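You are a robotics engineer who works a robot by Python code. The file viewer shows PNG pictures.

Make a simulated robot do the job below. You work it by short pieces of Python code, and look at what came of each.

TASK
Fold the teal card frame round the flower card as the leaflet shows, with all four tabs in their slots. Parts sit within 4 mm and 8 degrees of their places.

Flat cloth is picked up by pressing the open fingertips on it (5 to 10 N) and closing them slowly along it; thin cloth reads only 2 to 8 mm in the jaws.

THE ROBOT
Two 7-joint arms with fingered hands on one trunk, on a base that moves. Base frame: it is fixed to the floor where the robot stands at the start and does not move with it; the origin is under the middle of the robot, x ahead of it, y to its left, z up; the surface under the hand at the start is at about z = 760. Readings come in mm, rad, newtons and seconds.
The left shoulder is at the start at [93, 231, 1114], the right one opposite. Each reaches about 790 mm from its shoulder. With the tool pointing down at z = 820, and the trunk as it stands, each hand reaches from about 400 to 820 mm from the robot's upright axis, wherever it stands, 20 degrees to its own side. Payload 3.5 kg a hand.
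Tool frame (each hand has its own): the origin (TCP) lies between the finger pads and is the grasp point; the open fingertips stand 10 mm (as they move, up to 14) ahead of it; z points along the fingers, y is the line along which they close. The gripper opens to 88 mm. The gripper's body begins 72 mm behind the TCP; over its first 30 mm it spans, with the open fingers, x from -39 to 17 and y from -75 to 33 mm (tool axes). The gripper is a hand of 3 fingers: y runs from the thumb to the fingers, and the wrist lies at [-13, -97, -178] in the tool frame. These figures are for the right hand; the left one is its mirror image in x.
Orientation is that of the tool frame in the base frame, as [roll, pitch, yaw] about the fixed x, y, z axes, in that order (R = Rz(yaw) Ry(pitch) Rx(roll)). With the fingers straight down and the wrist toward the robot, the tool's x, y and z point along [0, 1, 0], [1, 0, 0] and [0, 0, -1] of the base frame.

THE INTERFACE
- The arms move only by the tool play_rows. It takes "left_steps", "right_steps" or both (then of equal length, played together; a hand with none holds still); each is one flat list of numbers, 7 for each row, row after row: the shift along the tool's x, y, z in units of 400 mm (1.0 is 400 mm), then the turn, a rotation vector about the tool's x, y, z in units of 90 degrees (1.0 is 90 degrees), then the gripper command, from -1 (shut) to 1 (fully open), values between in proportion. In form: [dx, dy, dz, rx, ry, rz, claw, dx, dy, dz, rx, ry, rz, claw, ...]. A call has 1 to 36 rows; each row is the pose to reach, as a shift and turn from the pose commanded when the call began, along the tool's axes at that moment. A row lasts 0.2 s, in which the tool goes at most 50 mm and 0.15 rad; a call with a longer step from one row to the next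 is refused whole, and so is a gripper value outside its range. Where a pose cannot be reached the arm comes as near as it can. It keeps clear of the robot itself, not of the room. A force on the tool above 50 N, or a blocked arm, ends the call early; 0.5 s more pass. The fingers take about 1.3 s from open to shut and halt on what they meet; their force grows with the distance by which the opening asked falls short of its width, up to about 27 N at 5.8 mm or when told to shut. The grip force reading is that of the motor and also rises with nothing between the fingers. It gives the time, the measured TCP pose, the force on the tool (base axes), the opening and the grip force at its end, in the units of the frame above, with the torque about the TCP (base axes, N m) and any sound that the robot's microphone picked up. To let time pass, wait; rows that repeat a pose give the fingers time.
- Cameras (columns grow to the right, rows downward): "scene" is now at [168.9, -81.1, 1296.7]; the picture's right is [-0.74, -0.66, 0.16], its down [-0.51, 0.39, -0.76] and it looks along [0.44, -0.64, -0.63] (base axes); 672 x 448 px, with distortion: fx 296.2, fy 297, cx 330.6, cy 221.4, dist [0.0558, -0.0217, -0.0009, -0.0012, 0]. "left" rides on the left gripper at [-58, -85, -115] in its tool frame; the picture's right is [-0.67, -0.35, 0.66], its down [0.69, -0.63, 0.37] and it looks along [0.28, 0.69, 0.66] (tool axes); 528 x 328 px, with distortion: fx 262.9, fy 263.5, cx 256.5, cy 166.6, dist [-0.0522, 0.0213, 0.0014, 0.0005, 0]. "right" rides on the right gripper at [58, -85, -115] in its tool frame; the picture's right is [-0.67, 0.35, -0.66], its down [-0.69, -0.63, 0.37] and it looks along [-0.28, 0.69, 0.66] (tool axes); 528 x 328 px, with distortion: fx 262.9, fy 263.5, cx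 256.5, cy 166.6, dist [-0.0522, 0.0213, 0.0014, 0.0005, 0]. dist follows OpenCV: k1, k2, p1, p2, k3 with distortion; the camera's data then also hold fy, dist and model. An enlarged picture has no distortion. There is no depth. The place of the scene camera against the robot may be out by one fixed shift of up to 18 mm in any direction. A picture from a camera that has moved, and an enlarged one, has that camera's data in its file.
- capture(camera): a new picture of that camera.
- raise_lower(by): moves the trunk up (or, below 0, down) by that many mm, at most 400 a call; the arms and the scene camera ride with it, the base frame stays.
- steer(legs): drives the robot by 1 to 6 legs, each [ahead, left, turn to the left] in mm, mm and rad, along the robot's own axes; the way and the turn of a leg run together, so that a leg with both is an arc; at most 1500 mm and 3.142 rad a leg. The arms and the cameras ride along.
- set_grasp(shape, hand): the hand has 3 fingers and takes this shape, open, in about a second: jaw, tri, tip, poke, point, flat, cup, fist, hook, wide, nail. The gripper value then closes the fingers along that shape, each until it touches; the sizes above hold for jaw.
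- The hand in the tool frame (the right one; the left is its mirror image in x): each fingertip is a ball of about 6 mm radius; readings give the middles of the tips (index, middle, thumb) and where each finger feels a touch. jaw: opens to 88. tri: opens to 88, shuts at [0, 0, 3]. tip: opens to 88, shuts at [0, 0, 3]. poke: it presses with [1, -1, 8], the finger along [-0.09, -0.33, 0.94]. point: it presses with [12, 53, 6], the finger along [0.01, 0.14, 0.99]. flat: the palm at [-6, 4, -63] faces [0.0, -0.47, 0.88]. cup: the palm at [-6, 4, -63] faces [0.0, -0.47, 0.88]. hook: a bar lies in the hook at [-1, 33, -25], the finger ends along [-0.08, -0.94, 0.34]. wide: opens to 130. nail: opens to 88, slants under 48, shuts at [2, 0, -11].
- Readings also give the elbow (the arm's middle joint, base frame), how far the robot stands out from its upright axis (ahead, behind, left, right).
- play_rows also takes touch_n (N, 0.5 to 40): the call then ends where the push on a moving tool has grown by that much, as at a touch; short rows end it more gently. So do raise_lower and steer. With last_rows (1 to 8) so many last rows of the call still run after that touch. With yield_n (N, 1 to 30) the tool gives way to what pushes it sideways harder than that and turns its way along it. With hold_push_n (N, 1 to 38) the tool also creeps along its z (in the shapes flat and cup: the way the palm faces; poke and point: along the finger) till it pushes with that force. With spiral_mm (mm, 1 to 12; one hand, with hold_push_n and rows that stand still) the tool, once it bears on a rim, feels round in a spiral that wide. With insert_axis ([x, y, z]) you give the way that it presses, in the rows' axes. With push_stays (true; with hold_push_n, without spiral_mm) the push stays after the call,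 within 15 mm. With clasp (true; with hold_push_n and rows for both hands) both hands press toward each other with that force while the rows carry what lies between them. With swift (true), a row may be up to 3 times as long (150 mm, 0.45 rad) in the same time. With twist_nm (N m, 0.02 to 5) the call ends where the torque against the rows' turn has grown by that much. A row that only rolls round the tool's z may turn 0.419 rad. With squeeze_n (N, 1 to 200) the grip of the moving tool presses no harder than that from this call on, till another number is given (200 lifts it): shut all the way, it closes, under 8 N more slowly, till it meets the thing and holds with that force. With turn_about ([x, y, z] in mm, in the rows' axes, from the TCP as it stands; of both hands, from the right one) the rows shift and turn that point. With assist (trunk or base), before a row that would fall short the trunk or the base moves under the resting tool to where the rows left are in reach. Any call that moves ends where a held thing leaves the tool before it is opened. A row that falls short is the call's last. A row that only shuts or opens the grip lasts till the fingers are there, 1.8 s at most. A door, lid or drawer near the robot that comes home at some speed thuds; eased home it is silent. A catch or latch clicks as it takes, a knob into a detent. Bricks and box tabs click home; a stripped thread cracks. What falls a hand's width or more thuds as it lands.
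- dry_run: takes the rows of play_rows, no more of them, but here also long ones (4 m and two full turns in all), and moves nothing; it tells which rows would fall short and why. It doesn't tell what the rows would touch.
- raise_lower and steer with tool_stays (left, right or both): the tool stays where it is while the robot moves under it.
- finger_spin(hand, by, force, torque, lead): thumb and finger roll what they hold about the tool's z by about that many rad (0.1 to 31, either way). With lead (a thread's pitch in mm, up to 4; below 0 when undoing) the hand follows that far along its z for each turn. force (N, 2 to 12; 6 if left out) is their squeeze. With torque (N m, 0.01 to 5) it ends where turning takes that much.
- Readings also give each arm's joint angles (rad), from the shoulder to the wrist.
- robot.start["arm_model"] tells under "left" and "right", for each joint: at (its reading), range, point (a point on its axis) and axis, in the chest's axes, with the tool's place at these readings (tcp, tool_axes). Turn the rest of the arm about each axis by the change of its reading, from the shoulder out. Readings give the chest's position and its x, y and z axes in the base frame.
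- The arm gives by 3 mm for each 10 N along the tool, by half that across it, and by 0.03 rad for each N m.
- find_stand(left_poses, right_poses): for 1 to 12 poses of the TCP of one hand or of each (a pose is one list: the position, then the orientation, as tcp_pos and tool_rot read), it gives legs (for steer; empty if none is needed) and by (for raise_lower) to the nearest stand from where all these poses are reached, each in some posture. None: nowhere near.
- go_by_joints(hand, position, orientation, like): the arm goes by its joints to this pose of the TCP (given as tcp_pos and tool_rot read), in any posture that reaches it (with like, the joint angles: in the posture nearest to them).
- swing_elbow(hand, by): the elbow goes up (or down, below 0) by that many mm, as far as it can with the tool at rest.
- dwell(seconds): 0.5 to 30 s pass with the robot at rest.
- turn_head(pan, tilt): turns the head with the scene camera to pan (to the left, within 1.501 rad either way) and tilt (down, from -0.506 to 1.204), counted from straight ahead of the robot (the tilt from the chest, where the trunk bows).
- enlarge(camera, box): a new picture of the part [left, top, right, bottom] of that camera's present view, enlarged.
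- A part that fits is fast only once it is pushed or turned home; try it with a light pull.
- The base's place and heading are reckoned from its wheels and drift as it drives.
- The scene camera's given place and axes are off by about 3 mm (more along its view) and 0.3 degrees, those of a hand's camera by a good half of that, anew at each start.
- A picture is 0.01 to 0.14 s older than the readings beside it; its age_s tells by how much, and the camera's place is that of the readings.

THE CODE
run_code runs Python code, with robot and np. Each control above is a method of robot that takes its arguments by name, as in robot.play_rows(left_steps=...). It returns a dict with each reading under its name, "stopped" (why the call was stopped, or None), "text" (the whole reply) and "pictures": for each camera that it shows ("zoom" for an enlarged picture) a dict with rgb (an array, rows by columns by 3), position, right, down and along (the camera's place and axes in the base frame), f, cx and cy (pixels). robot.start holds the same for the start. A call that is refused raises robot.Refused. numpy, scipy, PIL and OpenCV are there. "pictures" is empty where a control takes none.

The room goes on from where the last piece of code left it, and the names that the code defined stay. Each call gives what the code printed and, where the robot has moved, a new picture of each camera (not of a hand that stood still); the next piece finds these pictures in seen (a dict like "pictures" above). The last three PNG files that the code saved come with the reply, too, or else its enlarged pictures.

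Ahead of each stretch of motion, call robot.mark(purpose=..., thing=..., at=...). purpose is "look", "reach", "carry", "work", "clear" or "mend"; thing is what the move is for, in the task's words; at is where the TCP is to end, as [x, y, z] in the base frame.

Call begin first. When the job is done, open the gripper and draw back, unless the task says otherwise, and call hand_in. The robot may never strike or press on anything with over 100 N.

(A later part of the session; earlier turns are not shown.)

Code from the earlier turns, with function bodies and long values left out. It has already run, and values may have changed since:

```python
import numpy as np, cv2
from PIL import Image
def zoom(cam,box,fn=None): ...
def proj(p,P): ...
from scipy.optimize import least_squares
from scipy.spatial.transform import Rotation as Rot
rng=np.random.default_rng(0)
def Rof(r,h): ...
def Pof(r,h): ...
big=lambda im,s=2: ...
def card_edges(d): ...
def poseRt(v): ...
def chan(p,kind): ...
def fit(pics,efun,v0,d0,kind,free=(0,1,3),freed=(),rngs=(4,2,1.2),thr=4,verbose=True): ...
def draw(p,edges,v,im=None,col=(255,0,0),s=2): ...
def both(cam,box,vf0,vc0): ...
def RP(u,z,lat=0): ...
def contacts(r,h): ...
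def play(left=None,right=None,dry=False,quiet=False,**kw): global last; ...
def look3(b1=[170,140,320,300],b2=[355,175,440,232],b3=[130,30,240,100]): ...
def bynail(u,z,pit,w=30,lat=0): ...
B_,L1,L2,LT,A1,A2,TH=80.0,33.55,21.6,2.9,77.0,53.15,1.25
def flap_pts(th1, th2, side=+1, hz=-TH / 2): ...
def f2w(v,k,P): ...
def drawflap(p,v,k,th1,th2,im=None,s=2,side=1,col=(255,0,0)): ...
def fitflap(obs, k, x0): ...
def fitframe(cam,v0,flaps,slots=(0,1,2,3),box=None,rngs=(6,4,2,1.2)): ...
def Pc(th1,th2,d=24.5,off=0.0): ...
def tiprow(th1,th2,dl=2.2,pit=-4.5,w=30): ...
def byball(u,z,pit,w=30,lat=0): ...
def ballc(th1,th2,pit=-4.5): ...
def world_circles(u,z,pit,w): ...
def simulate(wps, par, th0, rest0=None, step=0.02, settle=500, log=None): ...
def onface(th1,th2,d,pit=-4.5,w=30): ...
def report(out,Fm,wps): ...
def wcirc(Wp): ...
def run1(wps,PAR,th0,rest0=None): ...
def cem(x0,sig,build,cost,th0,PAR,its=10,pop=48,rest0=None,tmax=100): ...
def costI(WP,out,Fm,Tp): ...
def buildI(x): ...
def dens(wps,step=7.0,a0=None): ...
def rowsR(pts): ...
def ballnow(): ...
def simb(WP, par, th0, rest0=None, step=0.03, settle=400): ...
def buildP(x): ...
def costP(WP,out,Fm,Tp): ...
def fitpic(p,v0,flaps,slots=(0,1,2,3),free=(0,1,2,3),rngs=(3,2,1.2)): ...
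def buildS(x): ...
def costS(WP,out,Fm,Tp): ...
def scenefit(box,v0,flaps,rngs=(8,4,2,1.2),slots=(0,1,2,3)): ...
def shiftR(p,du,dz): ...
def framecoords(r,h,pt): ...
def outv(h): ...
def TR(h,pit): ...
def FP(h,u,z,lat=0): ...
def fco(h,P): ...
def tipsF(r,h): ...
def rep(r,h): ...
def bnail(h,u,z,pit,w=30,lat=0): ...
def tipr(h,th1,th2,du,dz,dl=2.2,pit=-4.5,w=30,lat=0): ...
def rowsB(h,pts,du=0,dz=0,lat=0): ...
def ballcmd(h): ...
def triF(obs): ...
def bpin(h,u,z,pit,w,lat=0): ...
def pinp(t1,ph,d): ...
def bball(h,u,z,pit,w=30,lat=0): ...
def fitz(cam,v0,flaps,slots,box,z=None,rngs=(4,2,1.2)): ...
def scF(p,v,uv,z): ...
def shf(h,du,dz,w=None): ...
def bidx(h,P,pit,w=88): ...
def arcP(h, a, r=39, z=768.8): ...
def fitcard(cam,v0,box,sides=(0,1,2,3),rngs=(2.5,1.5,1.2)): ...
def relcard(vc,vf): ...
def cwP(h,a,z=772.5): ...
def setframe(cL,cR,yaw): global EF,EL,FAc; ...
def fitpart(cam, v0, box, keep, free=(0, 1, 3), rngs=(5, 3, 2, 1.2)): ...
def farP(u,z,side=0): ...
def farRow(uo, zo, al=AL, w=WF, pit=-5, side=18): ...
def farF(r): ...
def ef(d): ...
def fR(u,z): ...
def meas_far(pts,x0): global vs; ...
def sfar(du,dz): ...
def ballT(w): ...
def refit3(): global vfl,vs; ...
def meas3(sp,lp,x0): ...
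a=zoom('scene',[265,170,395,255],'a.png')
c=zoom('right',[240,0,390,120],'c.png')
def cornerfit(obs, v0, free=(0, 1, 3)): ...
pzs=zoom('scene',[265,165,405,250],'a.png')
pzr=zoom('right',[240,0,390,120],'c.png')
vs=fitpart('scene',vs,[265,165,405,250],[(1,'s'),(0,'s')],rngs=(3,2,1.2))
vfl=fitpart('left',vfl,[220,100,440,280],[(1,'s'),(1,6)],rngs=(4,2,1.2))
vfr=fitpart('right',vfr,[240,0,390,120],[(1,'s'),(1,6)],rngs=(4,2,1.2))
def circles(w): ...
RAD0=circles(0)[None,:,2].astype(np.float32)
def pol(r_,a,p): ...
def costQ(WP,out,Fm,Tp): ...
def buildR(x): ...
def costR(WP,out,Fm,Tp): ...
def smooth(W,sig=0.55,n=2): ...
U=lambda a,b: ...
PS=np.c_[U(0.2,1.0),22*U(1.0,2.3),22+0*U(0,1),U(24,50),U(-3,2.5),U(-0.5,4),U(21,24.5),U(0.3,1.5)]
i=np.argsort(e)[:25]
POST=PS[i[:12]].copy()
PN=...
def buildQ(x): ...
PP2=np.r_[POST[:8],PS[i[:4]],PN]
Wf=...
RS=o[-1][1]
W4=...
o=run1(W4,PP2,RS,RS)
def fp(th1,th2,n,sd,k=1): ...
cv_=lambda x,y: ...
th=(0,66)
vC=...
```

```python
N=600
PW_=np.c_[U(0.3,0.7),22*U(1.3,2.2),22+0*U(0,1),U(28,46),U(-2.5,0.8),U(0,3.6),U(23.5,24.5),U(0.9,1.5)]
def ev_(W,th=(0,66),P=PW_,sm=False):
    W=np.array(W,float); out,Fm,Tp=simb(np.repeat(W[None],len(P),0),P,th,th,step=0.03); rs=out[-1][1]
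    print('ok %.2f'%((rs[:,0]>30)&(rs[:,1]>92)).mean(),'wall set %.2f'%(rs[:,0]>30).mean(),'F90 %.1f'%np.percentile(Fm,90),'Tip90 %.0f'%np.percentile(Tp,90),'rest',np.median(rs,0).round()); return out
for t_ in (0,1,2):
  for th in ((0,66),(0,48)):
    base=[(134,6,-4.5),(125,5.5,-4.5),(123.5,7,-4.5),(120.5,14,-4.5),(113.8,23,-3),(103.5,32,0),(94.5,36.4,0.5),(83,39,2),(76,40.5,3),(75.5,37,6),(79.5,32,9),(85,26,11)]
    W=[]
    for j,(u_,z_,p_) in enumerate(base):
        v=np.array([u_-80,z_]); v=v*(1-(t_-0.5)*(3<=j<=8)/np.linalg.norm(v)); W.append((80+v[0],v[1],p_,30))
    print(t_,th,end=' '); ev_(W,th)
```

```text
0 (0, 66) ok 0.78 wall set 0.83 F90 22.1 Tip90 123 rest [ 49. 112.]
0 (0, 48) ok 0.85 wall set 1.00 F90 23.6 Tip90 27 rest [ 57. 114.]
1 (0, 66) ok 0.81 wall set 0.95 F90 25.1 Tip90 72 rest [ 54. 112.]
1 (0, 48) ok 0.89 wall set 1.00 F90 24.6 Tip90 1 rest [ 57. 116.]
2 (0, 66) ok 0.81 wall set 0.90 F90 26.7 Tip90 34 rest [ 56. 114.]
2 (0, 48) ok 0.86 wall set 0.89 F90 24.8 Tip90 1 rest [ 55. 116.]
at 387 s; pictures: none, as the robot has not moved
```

```python
W=[(u_,z_,p_,30) for u_,z_,p_ in base]
for th in ((0,66),(0,48)):
    out=ev_(W,th)
    for w_,o in zip(W[1:],out):
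        F=np.hypot(*o[3].T); print(w_[:3],'th1',np.percentile(o[0][:,0],[5,50,95]).round(),'th2',np.percentile(o[0][:,1],[5,50,95]).round(),'F',np.percentile(F,[10,50,90]).round(1))
```

```text
ok 0.85 wall set 0.93 F90 23.3 Tip90 107 rest [ 52. 113.]
(125, 5.5, -4.5) th1 [-0. -0.  0.] th2 [66. 67. 74.] F [0.  0.5 1.4]
(123.5, 7, -4.5) th1 [1. 1. 2.] th2 [68. 73. 81.] F [0.4 0.8 1.3]
(120.5, 14, -4.5) th1 [11. 12. 12.] th2 [71. 77. 85.] F [0.4 0.7 1.4]
(113.8, 23, -3) th1 [27. 29. 29.] th2 [76. 84. 93.] F [1.1 1.9 4. ]
(103.5, 32, 0) th1 [45. 51. 52.] th2 [79. 85. 96.] F [1.6 2.6 8.2]
(94.5, 36.4, 0.5) th1 [52. 67. 68.] th2 [77. 84. 97.] F [ 1.6  3.  10.8]
(83, 39, 2) th1 [30. 85. 89.] th2 [67. 77. 88.] F [1.2 2.  9.7]
(76, 40.5, 3) th1 [16. 88. 98.] th2 [66. 78. 93.] F [0.9 1.2 1.6]
(75.5, 37, 6) th1 [15. 87. 98.] th2 [ 67.  98. 105.] F [ 1.2  3.4 15. ]
(79.5, 32, 9) th1 [15. 78. 84.] th2 [ 65. 135. 154.] F [ 1.1  8.9 19.8]
(85, 26, 11) th1 [15. 56. 78.] th2 [ 67. 149. 160.] F [ 1.2  2.1 10.4]
ok 0.84 wall set 1.00 F90 24.2 Tip90 5 rest [ 57. 114.]
(125, 5.5, -4.5) th1 [-1. -0.  2.] th2 [56. 63. 71.] F [1.4 2.1 2.9]
(123.5, 7, -4.5) th1 [-0.  0.  3.] th2 [62. 71. 79.] F [1.5 2.  2.7]
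(120.5, 14, -4.5) th1 [10. 11. 13.] th2 [67. 75. 85.] F [1.2 1.7 2.6]
(113.8, 23, -3) th1 [26. 27. 30.] th2 [72. 82. 94.] F [2.  2.9 4.3]
(103.5, 32, 0) th1 [47. 49. 51.] th2 [ 72.  84. 101.] F [2.4 3.4 5.6]
(94.5, 36.4, 0.5) th1 [63. 65. 68.] th2 [67. 81. 99.] F [2.4 3.8 8.4]
(83, 39, 2) th1 [82. 85. 88.] th2 [59. 73. 91.] F [1.6 2.8 8.5]
(76, 40.5, 3) th1 [89. 94. 97.] th2 [56. 64. 80.] F [1.  1.3 1.7]
(75.5, 37, 6) th1 [88. 94. 98.] th2 [ 66.  84. 100.] F [ 3.6  7.5 16.4]
(79.5, 32, 9) th1 [77. 81. 85.] th2 [ 49. 140. 154.] F [ 7.9 14.6 21. ]
(85, 26, 11) th1 [54. 59. 78.] th2 [ 47. 151. 162.] F [ 1.8  2.7 19.7]
at 387 s; pictures: none, as the robot has not moved
```

```python
Wm=[(86,42,-1,30),(98,35,-3.5,30),(108,26,-4.5,30),(118,17,-4.5,30),(126,11,-4.5,30),(133,9,-4.5,30),(140,9,-4.5,30),(146,8.5,-4.5,30),(147,7,-4.5,30),(143,5.8,-4.5,30),(136,5.5,-4.5,30),(130,5.5,-4.5,30),(126.5,6.3,-4.5,30),(124.2,9,-4.5,30),(122.3,12.3,-4.5,30),(120.3,15.7,-4.5,30),(117.3,20,-4,30),(113.6,24,-3,30),(108.8,28.6,-1.5,30),(103.5,32.5,0,30),(98,35.5,0,30),(92.5,37.8,0.5,30),(86.5,39.7,1.5,30),(81,41,2,30)]
o=ev_(smooth([(76,45,1,30)]+Wm,n=1),(0,66),PW_[:200]); print(np.percentile(o[-1][0],[5,50,95],axis=0).round(), np.percentile(np.max([np.hypot(*q[3].T) for q in o],0),[50,90]))
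rows=[bball('left',a_[0],a_[1],a_[2],a_[3],-1) for a_ in Wm]; rows+=[rows[-1]]*2
play(left=rows,dry=True)
```

```text
ok 0.00 wall set 0.97 F90 5.7 Tip90 8 rest [49. 53.]
[[74. 56.]
 [86. 67.]
 [90. 85.]] [3.32747674 5.40868425]
every row is in reach
left fingertips at the last pose, as now bent (base frame): [[524.0, -409.0, 801.0], [537.0, -388.0, 831.0], [531.0, -368.0, 804.0]]
at 387 s; pictures: scene
```

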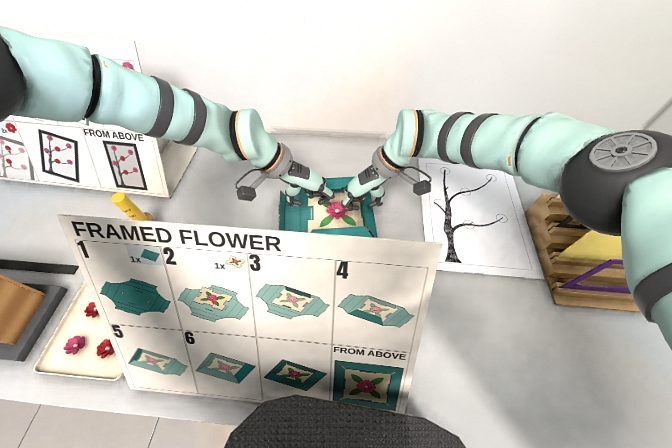

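```python
robot.mark(purpose='mend',thing='left flap of the teal card frame: get the thumb low behind the strip again',at=rows[11][0].round(1).tolist())
r=play(left=rows[:12]); rep(r,'left'); rep(r,'right')
pzs=zoom('scene',[265,165,405,250],'a.png'); pzl=zoom('left',[220,100,440,280],'b.png'); pzr=zoom('right',[240,0,390,120],'c.png')
```

```text
t 390.1 stopped: None chest [8.5, -325.6, 1113.5]
left [536.3, -342.4, 758.0] yaw -100.3 pitch -4.5 roll 0.0 F [0.5, 0.4, -0.1] w 30.4 g 0.1 tips [[-0.4, 20.8, -10.7], [8.1, -2.8, -39.3], [-1.4, -22.1, -11.0]] q [1.58, 1.03, -2.0, 1.49, -0.39, 0.53, 1.38] clear leaf 31
  > left_touch: [-, -, [-0.6, -17.8, -15.3]]
  > right_still pressing with: 11
  > right_touch: [-, [-8.0, 1.9, -21.1], [-0.4, -9.9, -5.6]]
  > left joints allow a turn about the tool's z of: [4.538, -2.269]
  > stops so far: 2
left tcp [107.2  -3.1  -2.5] nail [125.2  -0.2  -2.5] {'index': [87.3, 9.2, -3.0], 'middle': [113.0, 35.9, 5.6], 'thumb': [130.1, 6.1, -3.8]} Fu 0.5 Fz -0.1 touch [None, None, [-0.6, -17.8, -15.3]]
right tcp [59.9  3.6  3.8] nail [70.5  9.   4.2] {'index': [44.8, 12.2, 1.1], 'middle': [59.2, 43.5, 11.6], 'thumb': [73.5, 17.3, 2.1]} Fu 3.5 Fz 12.2 touch [None, [-8.0, 1.9, -21.1], [-0.4, -9.9, -5.6]]
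at 390 s; pictures: scene, left, a.png, b.png, c.png
```

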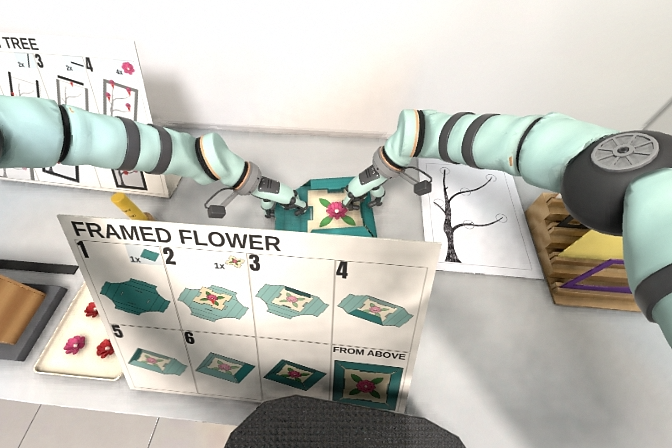

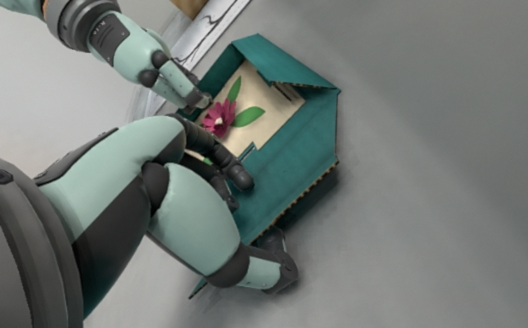

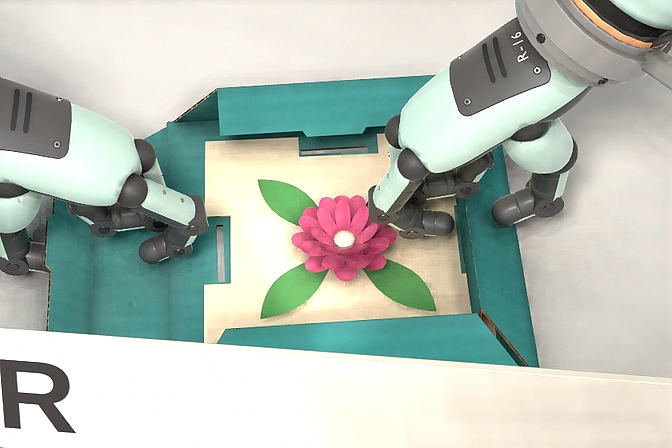

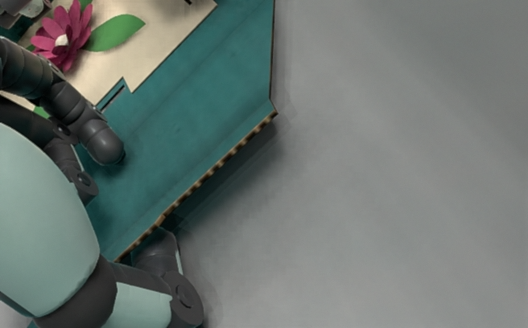

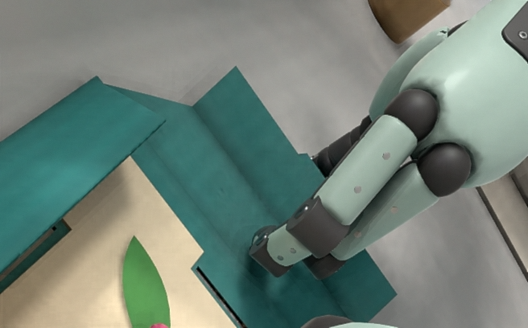

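```python
robot.mark(purpose='work',thing='left flap of the teal card frame: raise the wall over its crease',at=rows[-1][0].round(1).tolist())
r=play(left=rows[12:]); rep(r,'left'); rep(r,'right')
pzs=zoom('scene',[265,165,405,250],'a.png'); pzl=zoom('left',[220,100,440,280],'b.png'); pzr=zoom('right',[240,0,390,120],'c.png')
```

```text
t 393.4 stopped: None chest [8.9, -325.2, 1113.6]
left [529.8, -388.7, 792.1] yaw -100.2 pitch 1.7 roll -0.1 F [-0.7, 1.7, 0.8] w 30.5 g 0.0 tips [[-0.4, 20.8, -10.7], [8.1, -2.8, -39.3], [-0.5, -20.9, -10.6]] q [1.82, 0.88, -2.18, 1.52, -0.4, 0.46, 1.64] clear leaf 73
  > left_mean force: [-0.23, 1.32, -0.29]
  > left_touch: [-, -, [2.3, -17.3, -4.7]]
  > right_mean force: [0.82, -0.06, 11.38]
  > right_still pressing with: 11
  > right_touch: [-, [-7.7, 1.3, -19.4], [-1.4, -12.2, -4.6]]
  > left joints allow a turn about the tool's z of: [6.283, -2.967]
  > stops so far: 2
left tcp [60.5 31.  -0.8] nail [78.1 35.8 -0.8] {'index': [39.3, 41.1, -1.2], 'middle': [62.1, 70.3, 7.4], 'thumb': [81.0, 42.2, -1.3]} Fu 1.3 Fz -0.3 touch [None, None, [2.3, -17.3, -4.7]]
right tcp [59.7  2.9  3.9] nail [70.6  8.4  4.3] {'index': [44.5, 11.4, 1.2], 'middle': [58.8, 42.1, 11.0], 'thumb': [74.6, 16.0, 1.8]} Fu -0.1 Fz 11.4 touch [None, [-7.7, 1.3, -19.4], [-1.4, -12.2, -4.6]]
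at 393 s; pictures: scene, left, a.png, b.png, c.png
```

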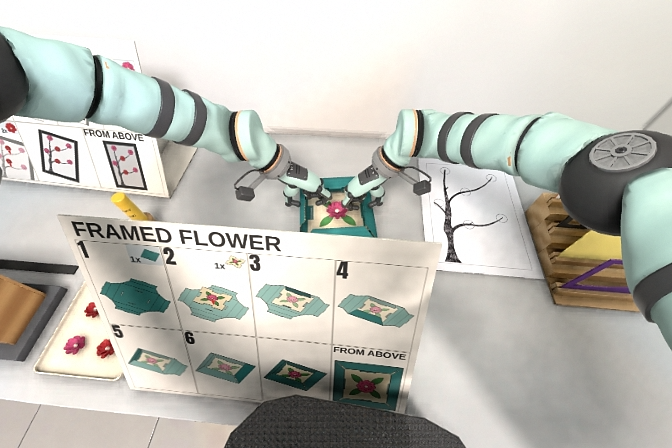

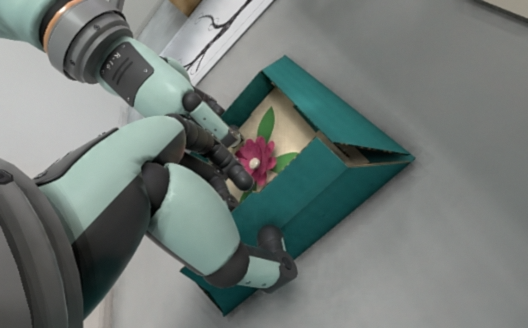

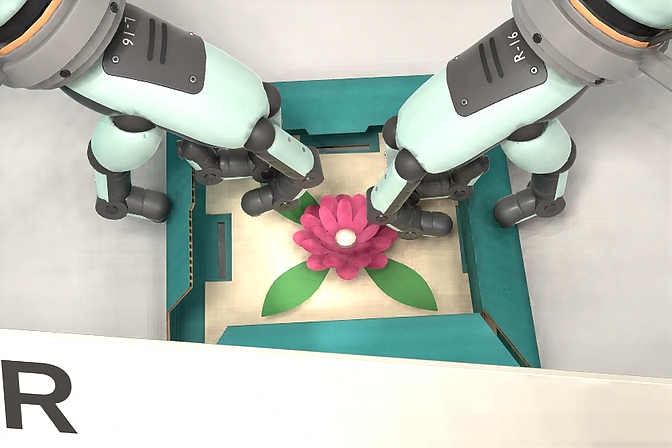

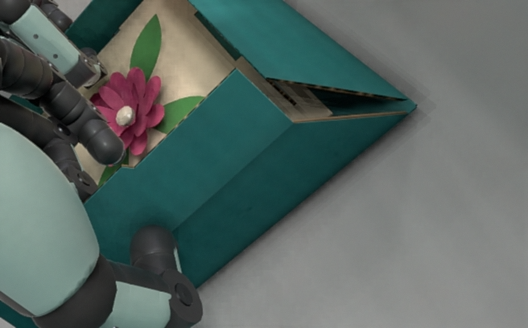

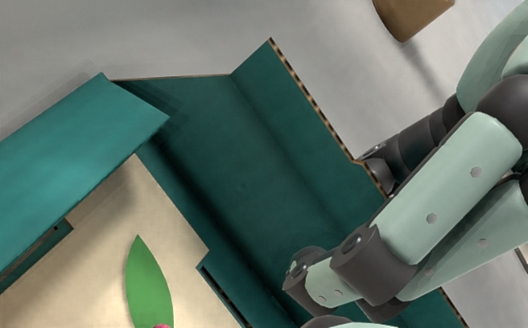

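```python
vs=fitpart('scene',vs,[265,165,405,250],[(1,'s'),(0,'s')],rngs=(3,2,1.2))
def flapfit(p,obs,v0,x0,free=(0,1)):
    # frame shift and both angles together, from one picture
    def un(x):
        v=np.array(v0,float); v[list(free)]=x[2:]; return v
    def res(x):
        v=un(x); Rv,t=poseRt(v); return np.concatenate([(proj(p,t+Rv@(fp(x[0],x[1],n,sd) if isinstance(n,str) else np.array(n,float)))-np.array(uv))/p['f']*np.linalg.norm(np.asarray(p['position'])-v[:3]) for n,sd,uv in obs])
    s=least_squares(res,np.r_[x0,np.array(v0,float)[list(free)]]); print('angles',s.x[:2].round(1),'pose',un(s.x)[:4].round(1),'res',s.fun.round(1)); return s.x[:2],un(s.x)
x,v_=flapfit(pzl,[('h1+',-1,(408,112)),('h2+',-1,(293,124)),('e+',-1,(236,66)),('t+',-1,(124,166)),('r+',-1,(134,168))],vfl,[88,55])
Rv,t=poseRt(v_); B=Pof(r,'left')+Rof(r,'left')@np.array(r['left_fingertips'][2]); print('ball in frame by left cam',(Rv.T@(B-t)).round(1))
x2,v2=flapfit(pzr,[('h1+',1,(108,80)),('h2+',1,(230,75)),('e+',1,(267,42)),('t+',1,(357,164)),((-16.07,57.68,0),0,(201,267))],vC,[88,55])
x3=fitflap([(pzs,vs,'t+',-1,(189,287)),(pzs,vs,'r+',-1,(185,293)),(pzs,vs,'e+',-1,(168,311))],1,[88,55])
print(triF([(pzr,v2,(384,160)),(pzs,vs,(155,207))]), Pc(*x,0), Pc(*x))
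```

```text
pose [ 518.92 -454.73  761.5   -10.55    0.      0.  ] dims [] n 46 mad 0.23
angles [95.5 26.1] pose [ 518.7 -452.4  762.4  -10.1] res [-0.6  0.6 -0.1 -0.8  0.3  1.3  0.1 -0.6  0.7 -0.3]
ball in frame by left cam [-0.7 85.2 40.9]
angles [93.9 32. ] pose [ 519.9 -451.9  764.5   -9.8] res [-0.9  0.1  0.  -0.6 -0.6 -0.4  1.1  1.   0.8 -0.4]
angles [113.4 174.7] res mm [ -3.8  -9.2  -1.3 -12.3   6.5  13.2]
(array([-9.3, 80.2, 50.6]), [2.3, 2.3]) [76.7915453 33.3962321] [63.9564471  54.26511454]
at 393 s; pictures: 632_zoom.png
```

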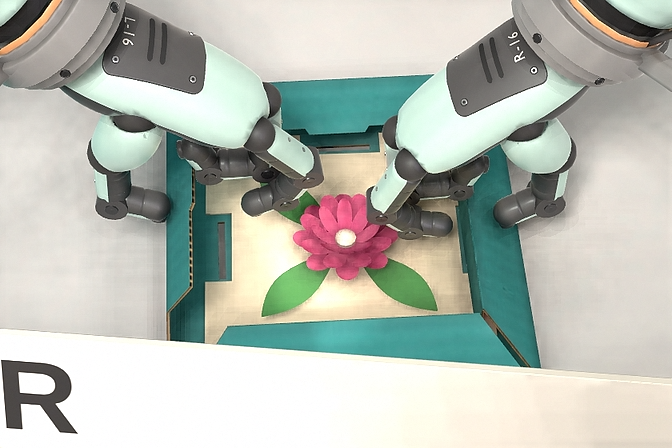

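```python
x3=fitflap([(pzs,vs,'e+',-1,(188,288)),(pzs,vs,'h2+',-1,(168,311)),(pzs,vs,'t+',-1,(194,203))],1,[95,30])
b0=ballcmd('left'); print(b0)
def sampleP(N):
    U=lambda a,b: rng.uniform(a,b,N)
    return np.c_[U(0.3,0.8),22*U(1.3,2.2),22+0*U(0,1),U(26,42),U(-1.8,1.2),U(-0.3,3),U(23.5,24.5),U(0.9,1.5)]
PQ=sampleP(20)
def buildT(x): return np.array([(81,41,2,30)]+[(a[0],a[1],np.clip(a[2],-4,14),30) for a in x])
def costT(WP,out,Fm,Tp):
    rs=out[-1][1]; mx=np.max([o[0][:,1] for o in out],0)
    c=(np.maximum(146-mx,0)/10)**2+(np.maximum(45-rs[:,0],0)/10)**2+(np.maximum(Fm-4.5,0)/2)**2+(np.maximum(Tp-170,0)/40)**2+(np.maximum(mx-160,0)/4)**2
    for o in out: c+=(np.maximum(np.minimum(54-o[2][:,0],24-o[2][:,1]),0)/2)**2
    for i in range(1,WP.shape[1]):
        cu,cz=wcirc(WP[:,i]); fl=np.where(cu<25+RAD0*0.6,16,np.where(cu<85,3,-1)); c+=(np.maximum(fl+RAD0-cz,0)**2).sum(1)+(np.maximum(6-cu,0)**2).sum(1)/4
    L=np.hypot(np.diff(WP[:,:,0],axis=1),np.diff(WP[:,:,1],axis=1)).sum(1)
    return c+L/100
x0=[(80,47,2),(75,47,2),(70,44.5,3),(69.5,41,4),(73.5,37.5,6),(78.5,32.5,9),(85,26,12)]
o=run1([tuple(a) for a in buildT(x0)],PQ,(94,30),(50,32))
xb,xm=cem(x0,[[2.5,2,2]]*7,buildT,costT,(94,30),PQ,its=24,pop=72,rest0=(50,32),tmax=100); wT=buildT(xm); print(wT.round(1).tolist())
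o=run1([tuple(a) for a in wT],PQ,(94,30),(50,32))
```

```text
angles [96.5 26. ] res mm [ 1.  -1.6 -0.6 -0.  -0.4 -0.5]
[81. 41.  2. 30.]
[80. 47.  2. 30.]  86/ 42  87/ 42  87/ 39  85/ 41  84/ 46  87/ 40  87/ 40  87/ 43  87/ 40  82/ 43  86/ 38  84/ 43  88/ 39  85/ 42  87/ 40  85/ 44  86/ 44  85/ 40  86/ 38  86/ 38
[75. 47.  2. 30.]  90/ 46  91/ 47  92/ 43  90/ 47  87/ 53  92/ 45  91/ 44  91/ 49  92/ 44  86/ 48  91/ 42  88/ 49  92/ 43  89/ 47  92/ 44  89/ 51  90/ 50  90/ 45  91/ 42  91/ 42
[70. 44.  3. 30.]  96/ 52  97/ 54  98/ 50  95/ 55  92/ 60  98/ 51  96/ 49  97/ 55  98/ 50  91/ 56  96/ 48  94/ 56  99/ 49  94/ 53  98/ 50  94/ 58  95/ 57  95/ 52  97/ 49  97/ 50
[70. 41.  4. 30.]  94/ 70  96/ 74  97/ 71  94/ 79  91/ 75  96/ 72  94/ 66  95/ 74  96/ 71  89/ 72  95/ 67  92/ 77  97/ 72  92/ 70  96/ 69  93/ 76  94/ 76  93/ 69  95/ 71  95/ 71
[74. 38.  6. 30.]  86/ 97  88/108  88/107  86/112  83/ 99  88/106  86/ 93  88/106  88/103  81/ 96  86/ 97  84/105  89/109  84/ 96  88/101  85/104  86/107  85/ 98  87/108  87/108
[78. 32.  9. 30.]  77/131  73/138  76/143  68/137  72/127  77/142  77/125  74/137  77/140  72/125  77/134  74/138  73/139  75/126  78/137  76/138  71/135  76/131  72/140  71/139
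[85. 26. 12. 30.]  58/152  54/157  59/165  52/158  53/148  59/163  62/154  55/156  59/161  55/150  59/157  55/156  55/158  59/153  60/159  58/159  52/153  55/151  54/158  52/156
[85. 26. 12. 30.]  57/151  54/156  59/165  52/158  52/147  59/162  62/155  55/156  59/161  53/148  59/157  54/156  55/158  59/152  60/160  53/153  51/152  54/149  53/158  51/155
rest              64/120  58/118  65/132  62/125  53/108  65/131  66/125  59/118  70/134  54/110  66/126  60/123  70/129  63/122  68/129  57/121  55/112  59/115  64/125  57/117
Fmax [ 4.8 12.6 18.1 10.7  2.6 16.4  7.3 11.1 13.6  4.   9.3  8.5 12.8  5.  11.8 10.3  8.9  5.2 13.3 13.2]
tip [ 4. 49. 32. 18. 28. 48. 15. 40. 46. 42. 13. 38. 18. 62. 40. 22. 16. 11. 39. 33.]
cost 0.3852231523092181 its 24 51
[[81.0, 41.0, 2.0, 30.0], [78.6, 44.8, 8.6, 30.0], [75.3, 48.5, 5.6, 30.0], [74.9, 47.4, 1.8, 30.0], [75.4, 43.6, 8.2, 30.0], [77.4, 40.9, 4.1, 30.0], [89.1, 31.2, 14.0, 30.0], [86.8, 26.4, 14.0, 30.0]]
[79. 45.  9. 30.]  90/ 41  91/ 40  91/ 38  90/ 40  88/ 45  91/ 39  90/ 39  91/ 41  91/ 39  86/ 42  90/ 38  89/ 41  92/ 38  89/ 42  91/ 39  90/ 42  90/ 41  89/ 40  90/ 37  90/ 37
[75. 48.  6. 30.]  89/ 46  89/ 47  90/ 43  88/ 46  85/ 52  90/ 44  89/ 43  89/ 48  90/ 44  84/ 47  89/ 41  86/ 48  91/ 42  87/ 46  90/ 43  87/ 50  88/ 49  88/ 44  89/ 41  89/ 42
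[75. 47.  2. 30.]  89/ 49  89/ 51  90/ 46  88/ 50  85/ 56  90/ 48  89/ 46  89/ 52  90/ 47  84/ 51  89/ 45  87/ 52  91/ 46  87/ 49  90/ 47  87/ 54  88/ 53  88/ 48  89/ 45  89/ 45
[75. 44.  8. 30.]  85/ 67  84/ 75  85/ 72  83/ 76  80/ 75  85/ 73  85/ 65  84/ 75  85/ 72  79/ 71  86/ 61  81/ 75  85/ 72  82/ 70  85/ 70  82/ 76  83/ 76  84/ 65  84/ 71  84/ 71
[77. 41.  4. 30.]  80/ 84  80/ 92  80/ 91  78/ 94  75/ 89  80/ 90  79/ 81  79/ 92  80/ 89  74/ 85  81/ 80  76/ 91  81/ 91  77/ 85  80/ 87  77/ 91  78/ 92  79/ 82  79/ 90  79/ 90
[89. 31. 14. 30.]  56/132  56/144  56/145  52/142  50/128  57/143  55/127  56/141  57/141  47/122  56/134  52/135  56/146  52/126  56/137  53/136  53/138  54/130  54/142  54/141
[87. 26. 14. 30.]  54/150  51/155  53/157  49/156  51/147  54/158  59/151  53/155  56/159  51/146  55/153  52/155  53/158  57/152  56/156  51/152  48/151  51/148  51/157  49/154
[87. 26. 14. 30.]  54/150  51/155  53/157  49/156  50/146  54/158  58/151  52/154  56/159  52/147  54/152  52/155  53/159  57/152  56/156  50/151  47/150  51/147  51/157  48/153
rest              61/118  55/116  60/124  60/123  53/107  61/126  64/122  56/117  66/131  54/107  63/122  60/121  65/130  62/121  64/126  56/114  53/110  58/112  60/124  54/114
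Fmax [2.7 3.1 3.7 3.  2.2 4.  3.1 3.3 4.2 2.6 3.7 3.1 3.4 3.1 3.7 2.7 2.5 2.9 3.9 3.6]
tip [ 5. 50. 35. 20. 30. 50. 16. 41. 48. 46. 16. 41. 19. 64. 42. 23. 17. 13. 42. 36.]
at 393 s; pictures: none, as the robot has not moved
```

```python
WT=[(81,41,2,30),(80.5,45,3,30),(78,48,3.5,30),(75.3,48.5,4,30),(74.3,46.5,4.5,30),(74.6,44,5,30),(76.5,41,6,30),(80,37.5,8,30),(84,33.5,10,30),(86.8,29.8,12,30),(87,26.4,13,30)]
PB=sampleP(400); out,Fm,Tp=simb(np.repeat(np.array(WT,float)[None],400,0),PB,(94,30),(50,30),step=0.03)
print(np.percentile(out[-1][0],[2,10,50,90],axis=0).round(),np.percentile(Fm,[50,90,99]).round(1),np.percentile(out[3][0],[5,50,95],axis=0).round())
rows=[bball('left',*a_,-1) for a_ in WT[1:]]
robot.mark(purpose='work',thing='left flap of the teal card frame: crease the strip',at=rows[-1][0].round(1).tolist())
r=play(left=rows[:5]); rep(r,'left')
pzs=zoom('scene',[265,165,405,250],'a.png'); pzl=zoom('left',[220,100,440,280],'b.png'); pzr=zoom('right',[240,0,390,120],'c.png')
```

```text
[[ 48.  96.]
 [ 50. 147.]
 [ 54. 154.]
 [ 58. 158.]] [ 3.7  9.7 26.7] [[87. 46.]
 [90. 51.]
 [93. 56.]]
t 394.9 stopped: None chest [9.4, -325.5, 1113.5]
left [526.9, -393.8, 792.3] yaw -100.1 pitch 4.6 roll -0.0 F [1.0, 1.3, -0.9] w 30.5 g 0.1 tips [[-0.4, 20.8, -10.7], [8.1, -2.8, -39.3], [-1.5, -21.6, -11.0]] q [1.88, 0.83, -2.24, 1.52, -0.41, 0.46, 1.71] clear leaf 82
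  > left_touch: [-, -, [1.6, -17.7, -4.6]]
  > right_still pressing with: 11
  > right_touch: [[-0.3, 32.7, -17.5], [-7.8, 1.8, -20.7], [-2.0, -12.4, -5.3]]
  > left joints allow a turn about the tool's z of: [2.618, -2.793]
  > stops so far: 2
left tcp [54.9 31.2 -2.8] nail [72.3 36.9 -2.8] {'index': [33.3, 40.2, -3.2], 'middle': [54.5, 70.6, 5.3], 'thumb': [75.6, 43.9, -4.3]} Fu 1.5 Fz -0.9 touch [None, None, [1.6, -17.7, -4.6]]
at 395 s; pictures: scene, left, a.png, b.png, c.png
```

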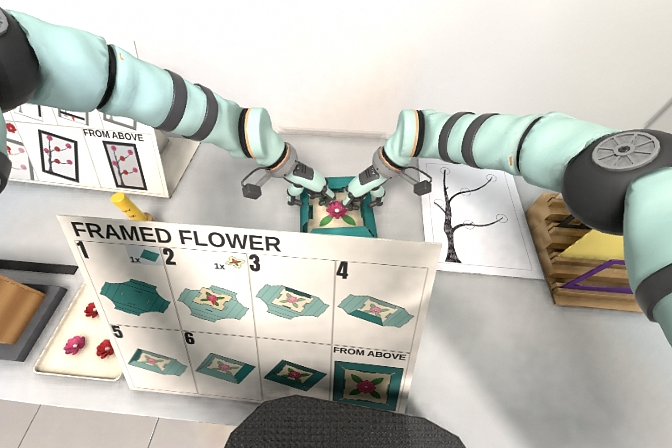

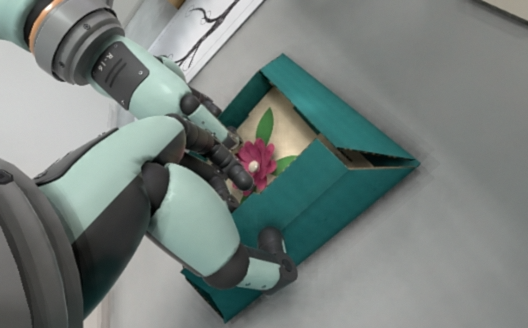

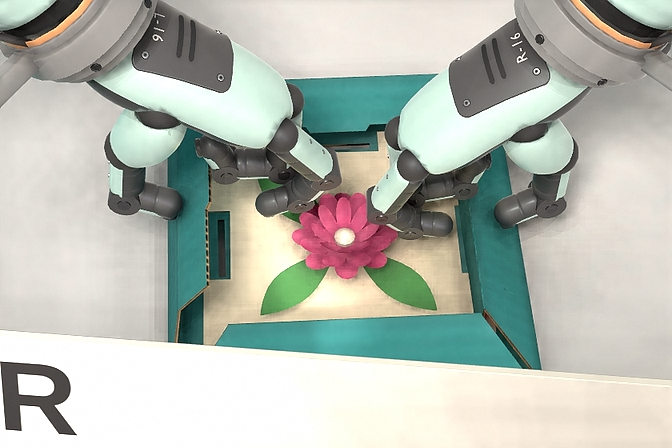

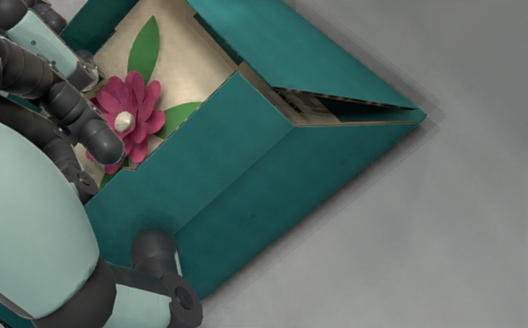

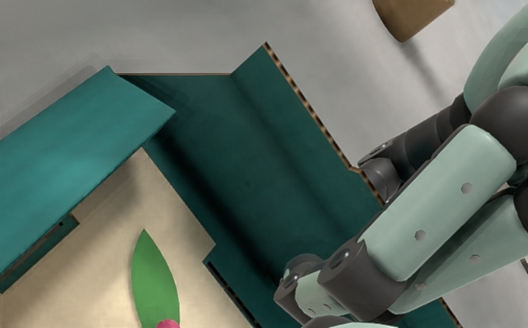

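```python
x,v_=flapfit(pzl,[('h1+',-1,(421,122)),('h2+',-1,(296,127)),('e+',-1,(238,71)),('t+',-1,(124,169)),('r+',-1,(134,171))],vfl,[98,30],free=(0,1,2))
x3=fitflap([(pzs,vs,'e+',-1,(207,285)),(pzs,vs,'h2+',-1,(179,311))],1,[100,30])
def lipS(WP,o,i):
    cu,cz=wcirc(WP[:,i]); a=np.radians(o[0][:,0]); b=a+np.radians(o[0][:,1]); return (cu[:,1]-80-L1*np.cos(a))*np.cos(b)+(cz[:,1]-L1*np.sin(a))*np.sin(b)
PQ=sampleP(20); R0=np.c_[100-PQ[:,3],28+0*PQ[:,3]]
def buildT(x): return np.array([(108,40,0,30)]+[(a[0],a[1],np.clip(a[2],-4,14),30) for a in x])
def costT(WP,out,Fm,Tp):
    rs=out[-1][1]; mx=np.max([o[0][:,1] for o in out],0)
    c=(np.maximum(146-mx,0)/10)**2+(np.maximum(45-rs[:,0],0)/10)**2+(np.maximum(Fm-4.5,0)/2)**2+(np.maximum(Tp-120,0)/40)**2+(np.maximum(mx-160,0)/4)**2
    for j,o in enumerate(out[:-1]):
        c+=(np.maximum(np.minimum(54-o[2][:,0],24-o[2][:,1]),0)/2)**2
        if j>=1: s_=lipS(WP,o,j+1); c+=(np.maximum(5-s_,0)/3)**2+(np.maximum(s_-16,0)/3)**2
    for i in range(1,WP.shape[1]):
        cu,cz=wcirc(WP[:,i]); fl=np.where(cu<25+RAD0*0.6,16,np.where(cu<85,3,-1)); c+=(np.maximum(fl+RAD0-cz,0)**2).sum(1)+(np.maximum(6-cu,0)**2).sum(1)/4
    L=np.hypot(np.diff(WP[:,:,0],axis=1),np.diff(WP[:,:,1],axis=1)).sum(1)
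    return c+L/100+0.002*(np.diff(WP[:,:,2],axis=1)**2).sum(1)
x0=[(98,45,0),(88,48.5,1),(78,49,2),(73,46.5,4),(74,42.5,6),(79,37.5,8),(85,32,11),(87,26.4,13)]
TH0=np.tile(R0,(72,1))
xb,xm=cem(x0,[[2,2,1.5]]*8,buildT,costT,TH0,PQ,its=24,pop=72,rest0=TH0,tmax=100); wT=buildT(xm); print(wT.round(1).tolist())
o=run1([tuple(a) for a in wT],PQ,R0,R0); WPx=np.repeat(wT[None],20,0)
for j,q in enumerate(o[:-1]): print(lipS(WPx,q,j+1).round())
```

```text
angles [103.5  23.7] pose [ 518.5 -452.2  767.3  -10.1] res [-0.2  0.2  0.2 -0.2 -0.  -0.1 -0.3 -0.2  0.3  0.2]
angles [105.8  20.6] res mm [-0.2  0.7  0.1  0.4]
cost 12.832971456298983 its 24 76
[[108.0, 40.0, 0.0, 30.0], [81.5, 58.2, -4.0, 30.0], [83.7, 49.4, -2.1, 30.0], [80.5, 50.3, 2.6, 30.0], [70.4, 45.1, 5.2, 30.0], [68.4, 38.9, 7.5, 30.0], [75.7, 37.6, 8.9, 30.0], [84.1, 36.6, 11.8, 30.0], [85.9, 27.7, 13.3, 30.0]]
[81. 58. -4. 30.]  80/ 32  78/ 41  79/ 37  77/ 40  78/ 38  79/ 35  81/ 32  80/ 37  79/ 34  80/ 35  79/ 35  80/ 38  80/ 37  81/ 37  76/ 39  80/ 38  79/ 32  76/ 39  77/ 39  78/ 39
[84. 49. -2. 30.]  81/ 34  79/ 45  79/ 44  77/ 46  77/ 48  80/ 39  82/ 34  79/ 47  80/ 37  81/ 38  79/ 38  79/ 47  81/ 40  82/ 40  78/ 41  79/ 46  80/ 34  74/ 49  79/ 41  74/ 55
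[81. 50.  3. 30.]  84/ 33  83/ 42  84/ 40  82/ 42  81/ 44  84/ 36  86/ 33  84/ 43  84/ 35  85/ 35  83/ 36  84/ 43  85/ 38  86/ 38  81/ 39  84/ 42  83/ 33  79/ 46  82/ 40  79/ 52
[70. 45.  5. 30.]  93/ 51  92/ 61  93/ 58  90/ 59  90/ 61  92/ 56  97/ 49  93/ 60  92/ 56  95/ 52  92/ 58  94/ 61  94/ 55  95/ 56  92/ 52  93/ 58  91/ 53  87/ 64  91/ 59  88/ 71
[68. 39.  8. 30.]  92/ 87  92/ 90  92/ 88  90/ 85  90/ 87  91/ 88  96/ 90  94/ 90  91/ 90  94/ 84  91/ 93  94/ 93  93/ 83  95/ 88  98/ 69  93/ 88  89/ 86  87/ 91  91/ 93  89/ 98
[76. 38.  9. 30.]  79/105  80/107  80/106  77/100  77/103  78/104  83/114  81/109  79/107  81/104  79/110  82/113  80/101  83/108  84/ 95  80/105  77/101  74/105  79/110  77/114
[84. 37. 12. 30.]  64/111  64/114  64/113  62/107  62/109  63/110  68/121  65/116  64/112  66/111  63/115  66/120  65/109  67/116  69/104  65/113  62/106  59/109  63/115  61/119
[86. 28. 13. 30.]  57/155  56/150  58/152  57/144  58/148  59/154  56/157  59/154  58/155  58/152  56/157  57/156  61/150  59/154  53/144  60/153  58/150  54/146  55/153  55/155
[86. 28. 13. 30.]  57/155  56/150  57/151  56/143  58/148  59/154  56/157  58/154  58/155  58/151  56/157  57/155  60/149  59/154  51/142  59/152  58/151  54/147  54/153  54/155
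rest              71/126  63/114  62/114  58/102  59/109  69/124  73/131  64/119  71/127  66/119  70/127  66/123  66/117  70/125  58/102  65/118  73/125  59/106  64/118  61/117
Fmax [8.4 2.6 3.3 2.3 2.8 5.  9.  3.9 8.  3.6 7.8 3.6 3.  4.  4.3 3.4 6.5 2.4 3.1 3. ]
tip [ 25.  34.  32.  29.  33.  30. 282.  35.  24.  26.  27.  31.  31.  25.  30.  34. 329.  31.  34.  38.]
[22. 23. 22. 23. 23. 23. 22. 22. 22. 22. 23. 22. 22. 22. 24. 22. 23. 23. 23. 23.]
[13. 13. 13. 14. 14. 13. 12. 13. 13. 13. 13. 13. 12. 12. 14. 13. 13. 15. 13. 15.]
[14. 14. 14. 14. 14. 14. 13. 13. 14. 13. 14. 13. 13. 13. 15. 13. 14. 15. 14. 15.]
[12. 12. 12. 13. 13. 12. 10. 11. 12. 11. 12. 11. 11. 10. 12. 11. 13. 15. 12. 14.]
[11. 11. 11. 13. 13. 12.  9. 10. 11. 10. 12.  9. 11.  9.  8. 11. 13. 14. 11. 12.]
[11. 11. 11. 13. 13. 12.  8. 10. 11. 10. 11.  9. 11.  9.  9. 11. 13. 14. 11. 12.]
[11. 11. 11. 13. 13. 12.  9. 10. 11. 10. 12. 10. 11.  9.  9. 11. 13. 14. 12. 13.]
[13. 14. 13. 13. 13. 13. 13. 13. 13. 13. 13. 13. 12. 12. 15. 12. 13. 15. 14. 14.]
at 395 s; pictures: none, as the robot has not moved
```

```python
lip=[(72.8,35.6,4.5),(74.5,34,4),(79,33.5,3),(85,33,2),(91,31.6,1),(96.5,29.6,0),(101.5,29,0),(104,33,0),(103.5,37,0)]
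rows=[bnail('left',u_,z_,p_,30,-1) for u_,z_,p_ in lip]
robot.mark(purpose='mend',thing='left flap of the teal card frame: free the nail from the crease',at=rows[-1][0].round(1).tolist())
r=play(left=rows); rep(r,'left'); rep(r,'right')
pzs=zoom('scene',[265,165,405,250],'a.png'); pzl=zoom('left',[220,100,440,280],'b.png'); pzr=zoom('right',[240,0,390,120],'c.png')
```

```text
t 397.2 stopped: None chest [8.7, -325.4, 1113.5]
left [534.1, -363.7, 794.6] yaw -100.3 pitch -0.0 roll 0.1 F [-0.4, 0.5, 0.3] w 30.3 g 0.1 tips [[-0.4, 20.8, -10.7], [8.1, -2.8, -39.3], [-1.2, -22.4, -12.0]] q [1.78, 0.97, -2.15, 1.56, -0.41, 0.49, 1.57] clear leaf 65
  > right_still pressing with: 11
  > right_touch: [-, [-8.6, 1.2, -20.4], [-2.0, -11.8, -6.6]]
  > left joints allow a turn about the tool's z of: [6.283, -2.967]
  > stops so far: 2
left tcp [85.8 33.5 -1. ] nail [103.5  37.8  -0.9] {'index': [65.0, 44.2, -1.5], 'middle': [88.6, 72.8, 7.1], 'thumb': [108.2, 45.5, -2.1]} Fu 0.4 Fz 0.3 touch None
right tcp [58.6  3.5  4.1] nail [69.6  9.   4.5] {'index': [43.7, 12.5, 1.5], 'middle': [58.5, 43.9, 11.2], 'thumb': [73.5, 16.5, 2.0]} Fu 1.1 Fz 11.9 touch [None, [-8.6, 1.2, -20.4], [-2.0, -11.8, -6.6]]
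at 397 s; pictures: scene, left, a.png, b.png, c.png
```

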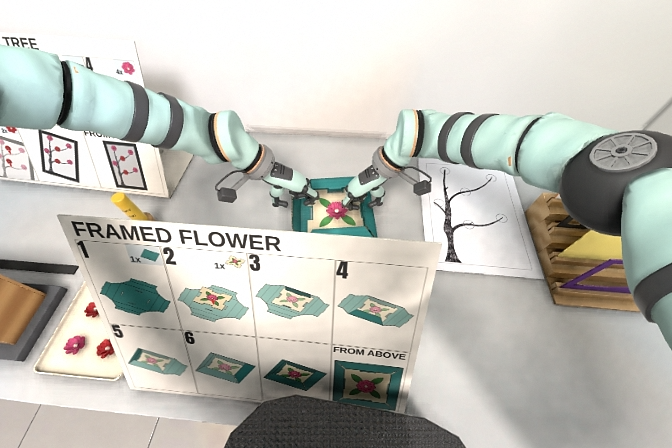

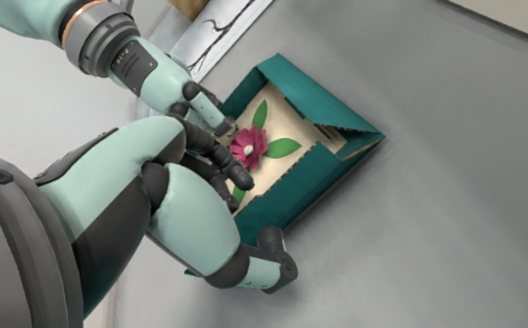

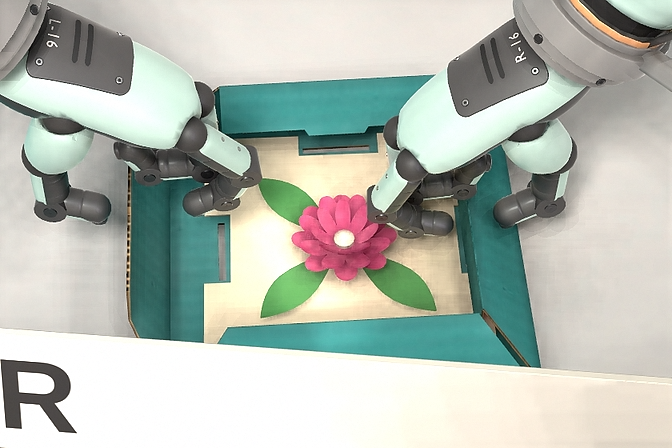

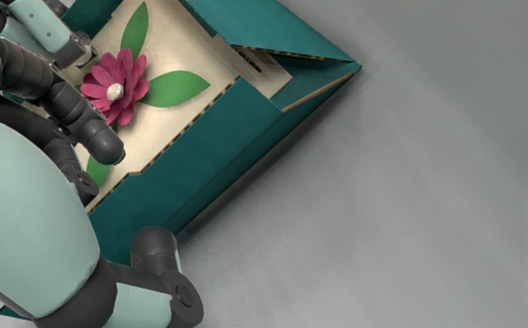

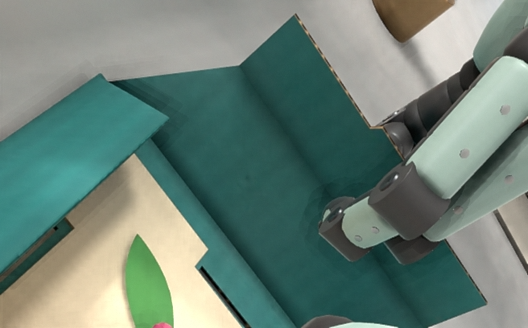

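```python
vs=fitpart('scene',vs,[265,165,405,250],[(1,'s'),(0,'s')],rngs=(3,2,1.2))
x,v_=flapfit(pzl,[('h1+',-1,(354,73)),('h2+',-1,(283,112)),('e+',-1,(242,76)),('t+',-1,(129,175)),('r+',-1,(140,175))],vfl,[70,25],free=(0,1))
x2,v2=flapfit(pzr,[('h1+',1,(108,81)),('h2+',1,(239,66)),('e+',1,(295,14)),('e-',1,(486,303)),((-16.07,57.68,0),0,(201,267))],vC,[70,25])
x3=fitflap([(pzs,vs,'e+',-1,(128,317)),(pzs,vs,'h2+',-1,(135,336))],1,[70,25])
b0=ballcmd('left'); print(b0)
```

```text
pose [ 518.38 -454.73  761.5   -10.3     0.      0.  ] dims [] n 48 mad 0.18
angles [67.4 26.9] pose [ 518.7 -453.3  762.4  -10.1] res [-0.1  0.8 -0.7  0.1 -0.4  0.5  1.1 -0.5  0.8 -0.5]
angles [59.9 34.1] pose [ 519.9 -451.1  764.5   -9.8] res [-0.7  0.1  0.1 -0.1 -0.1  0.2  0.1 -0.1  0.6 -0.2]
angles [54.9 63.4] res mm [ 1.9 -9.3 -9.6 -5.4]
[106.3  43.5  -0.   30. ]
at 397 s; pictures: 643_zoom.png
```

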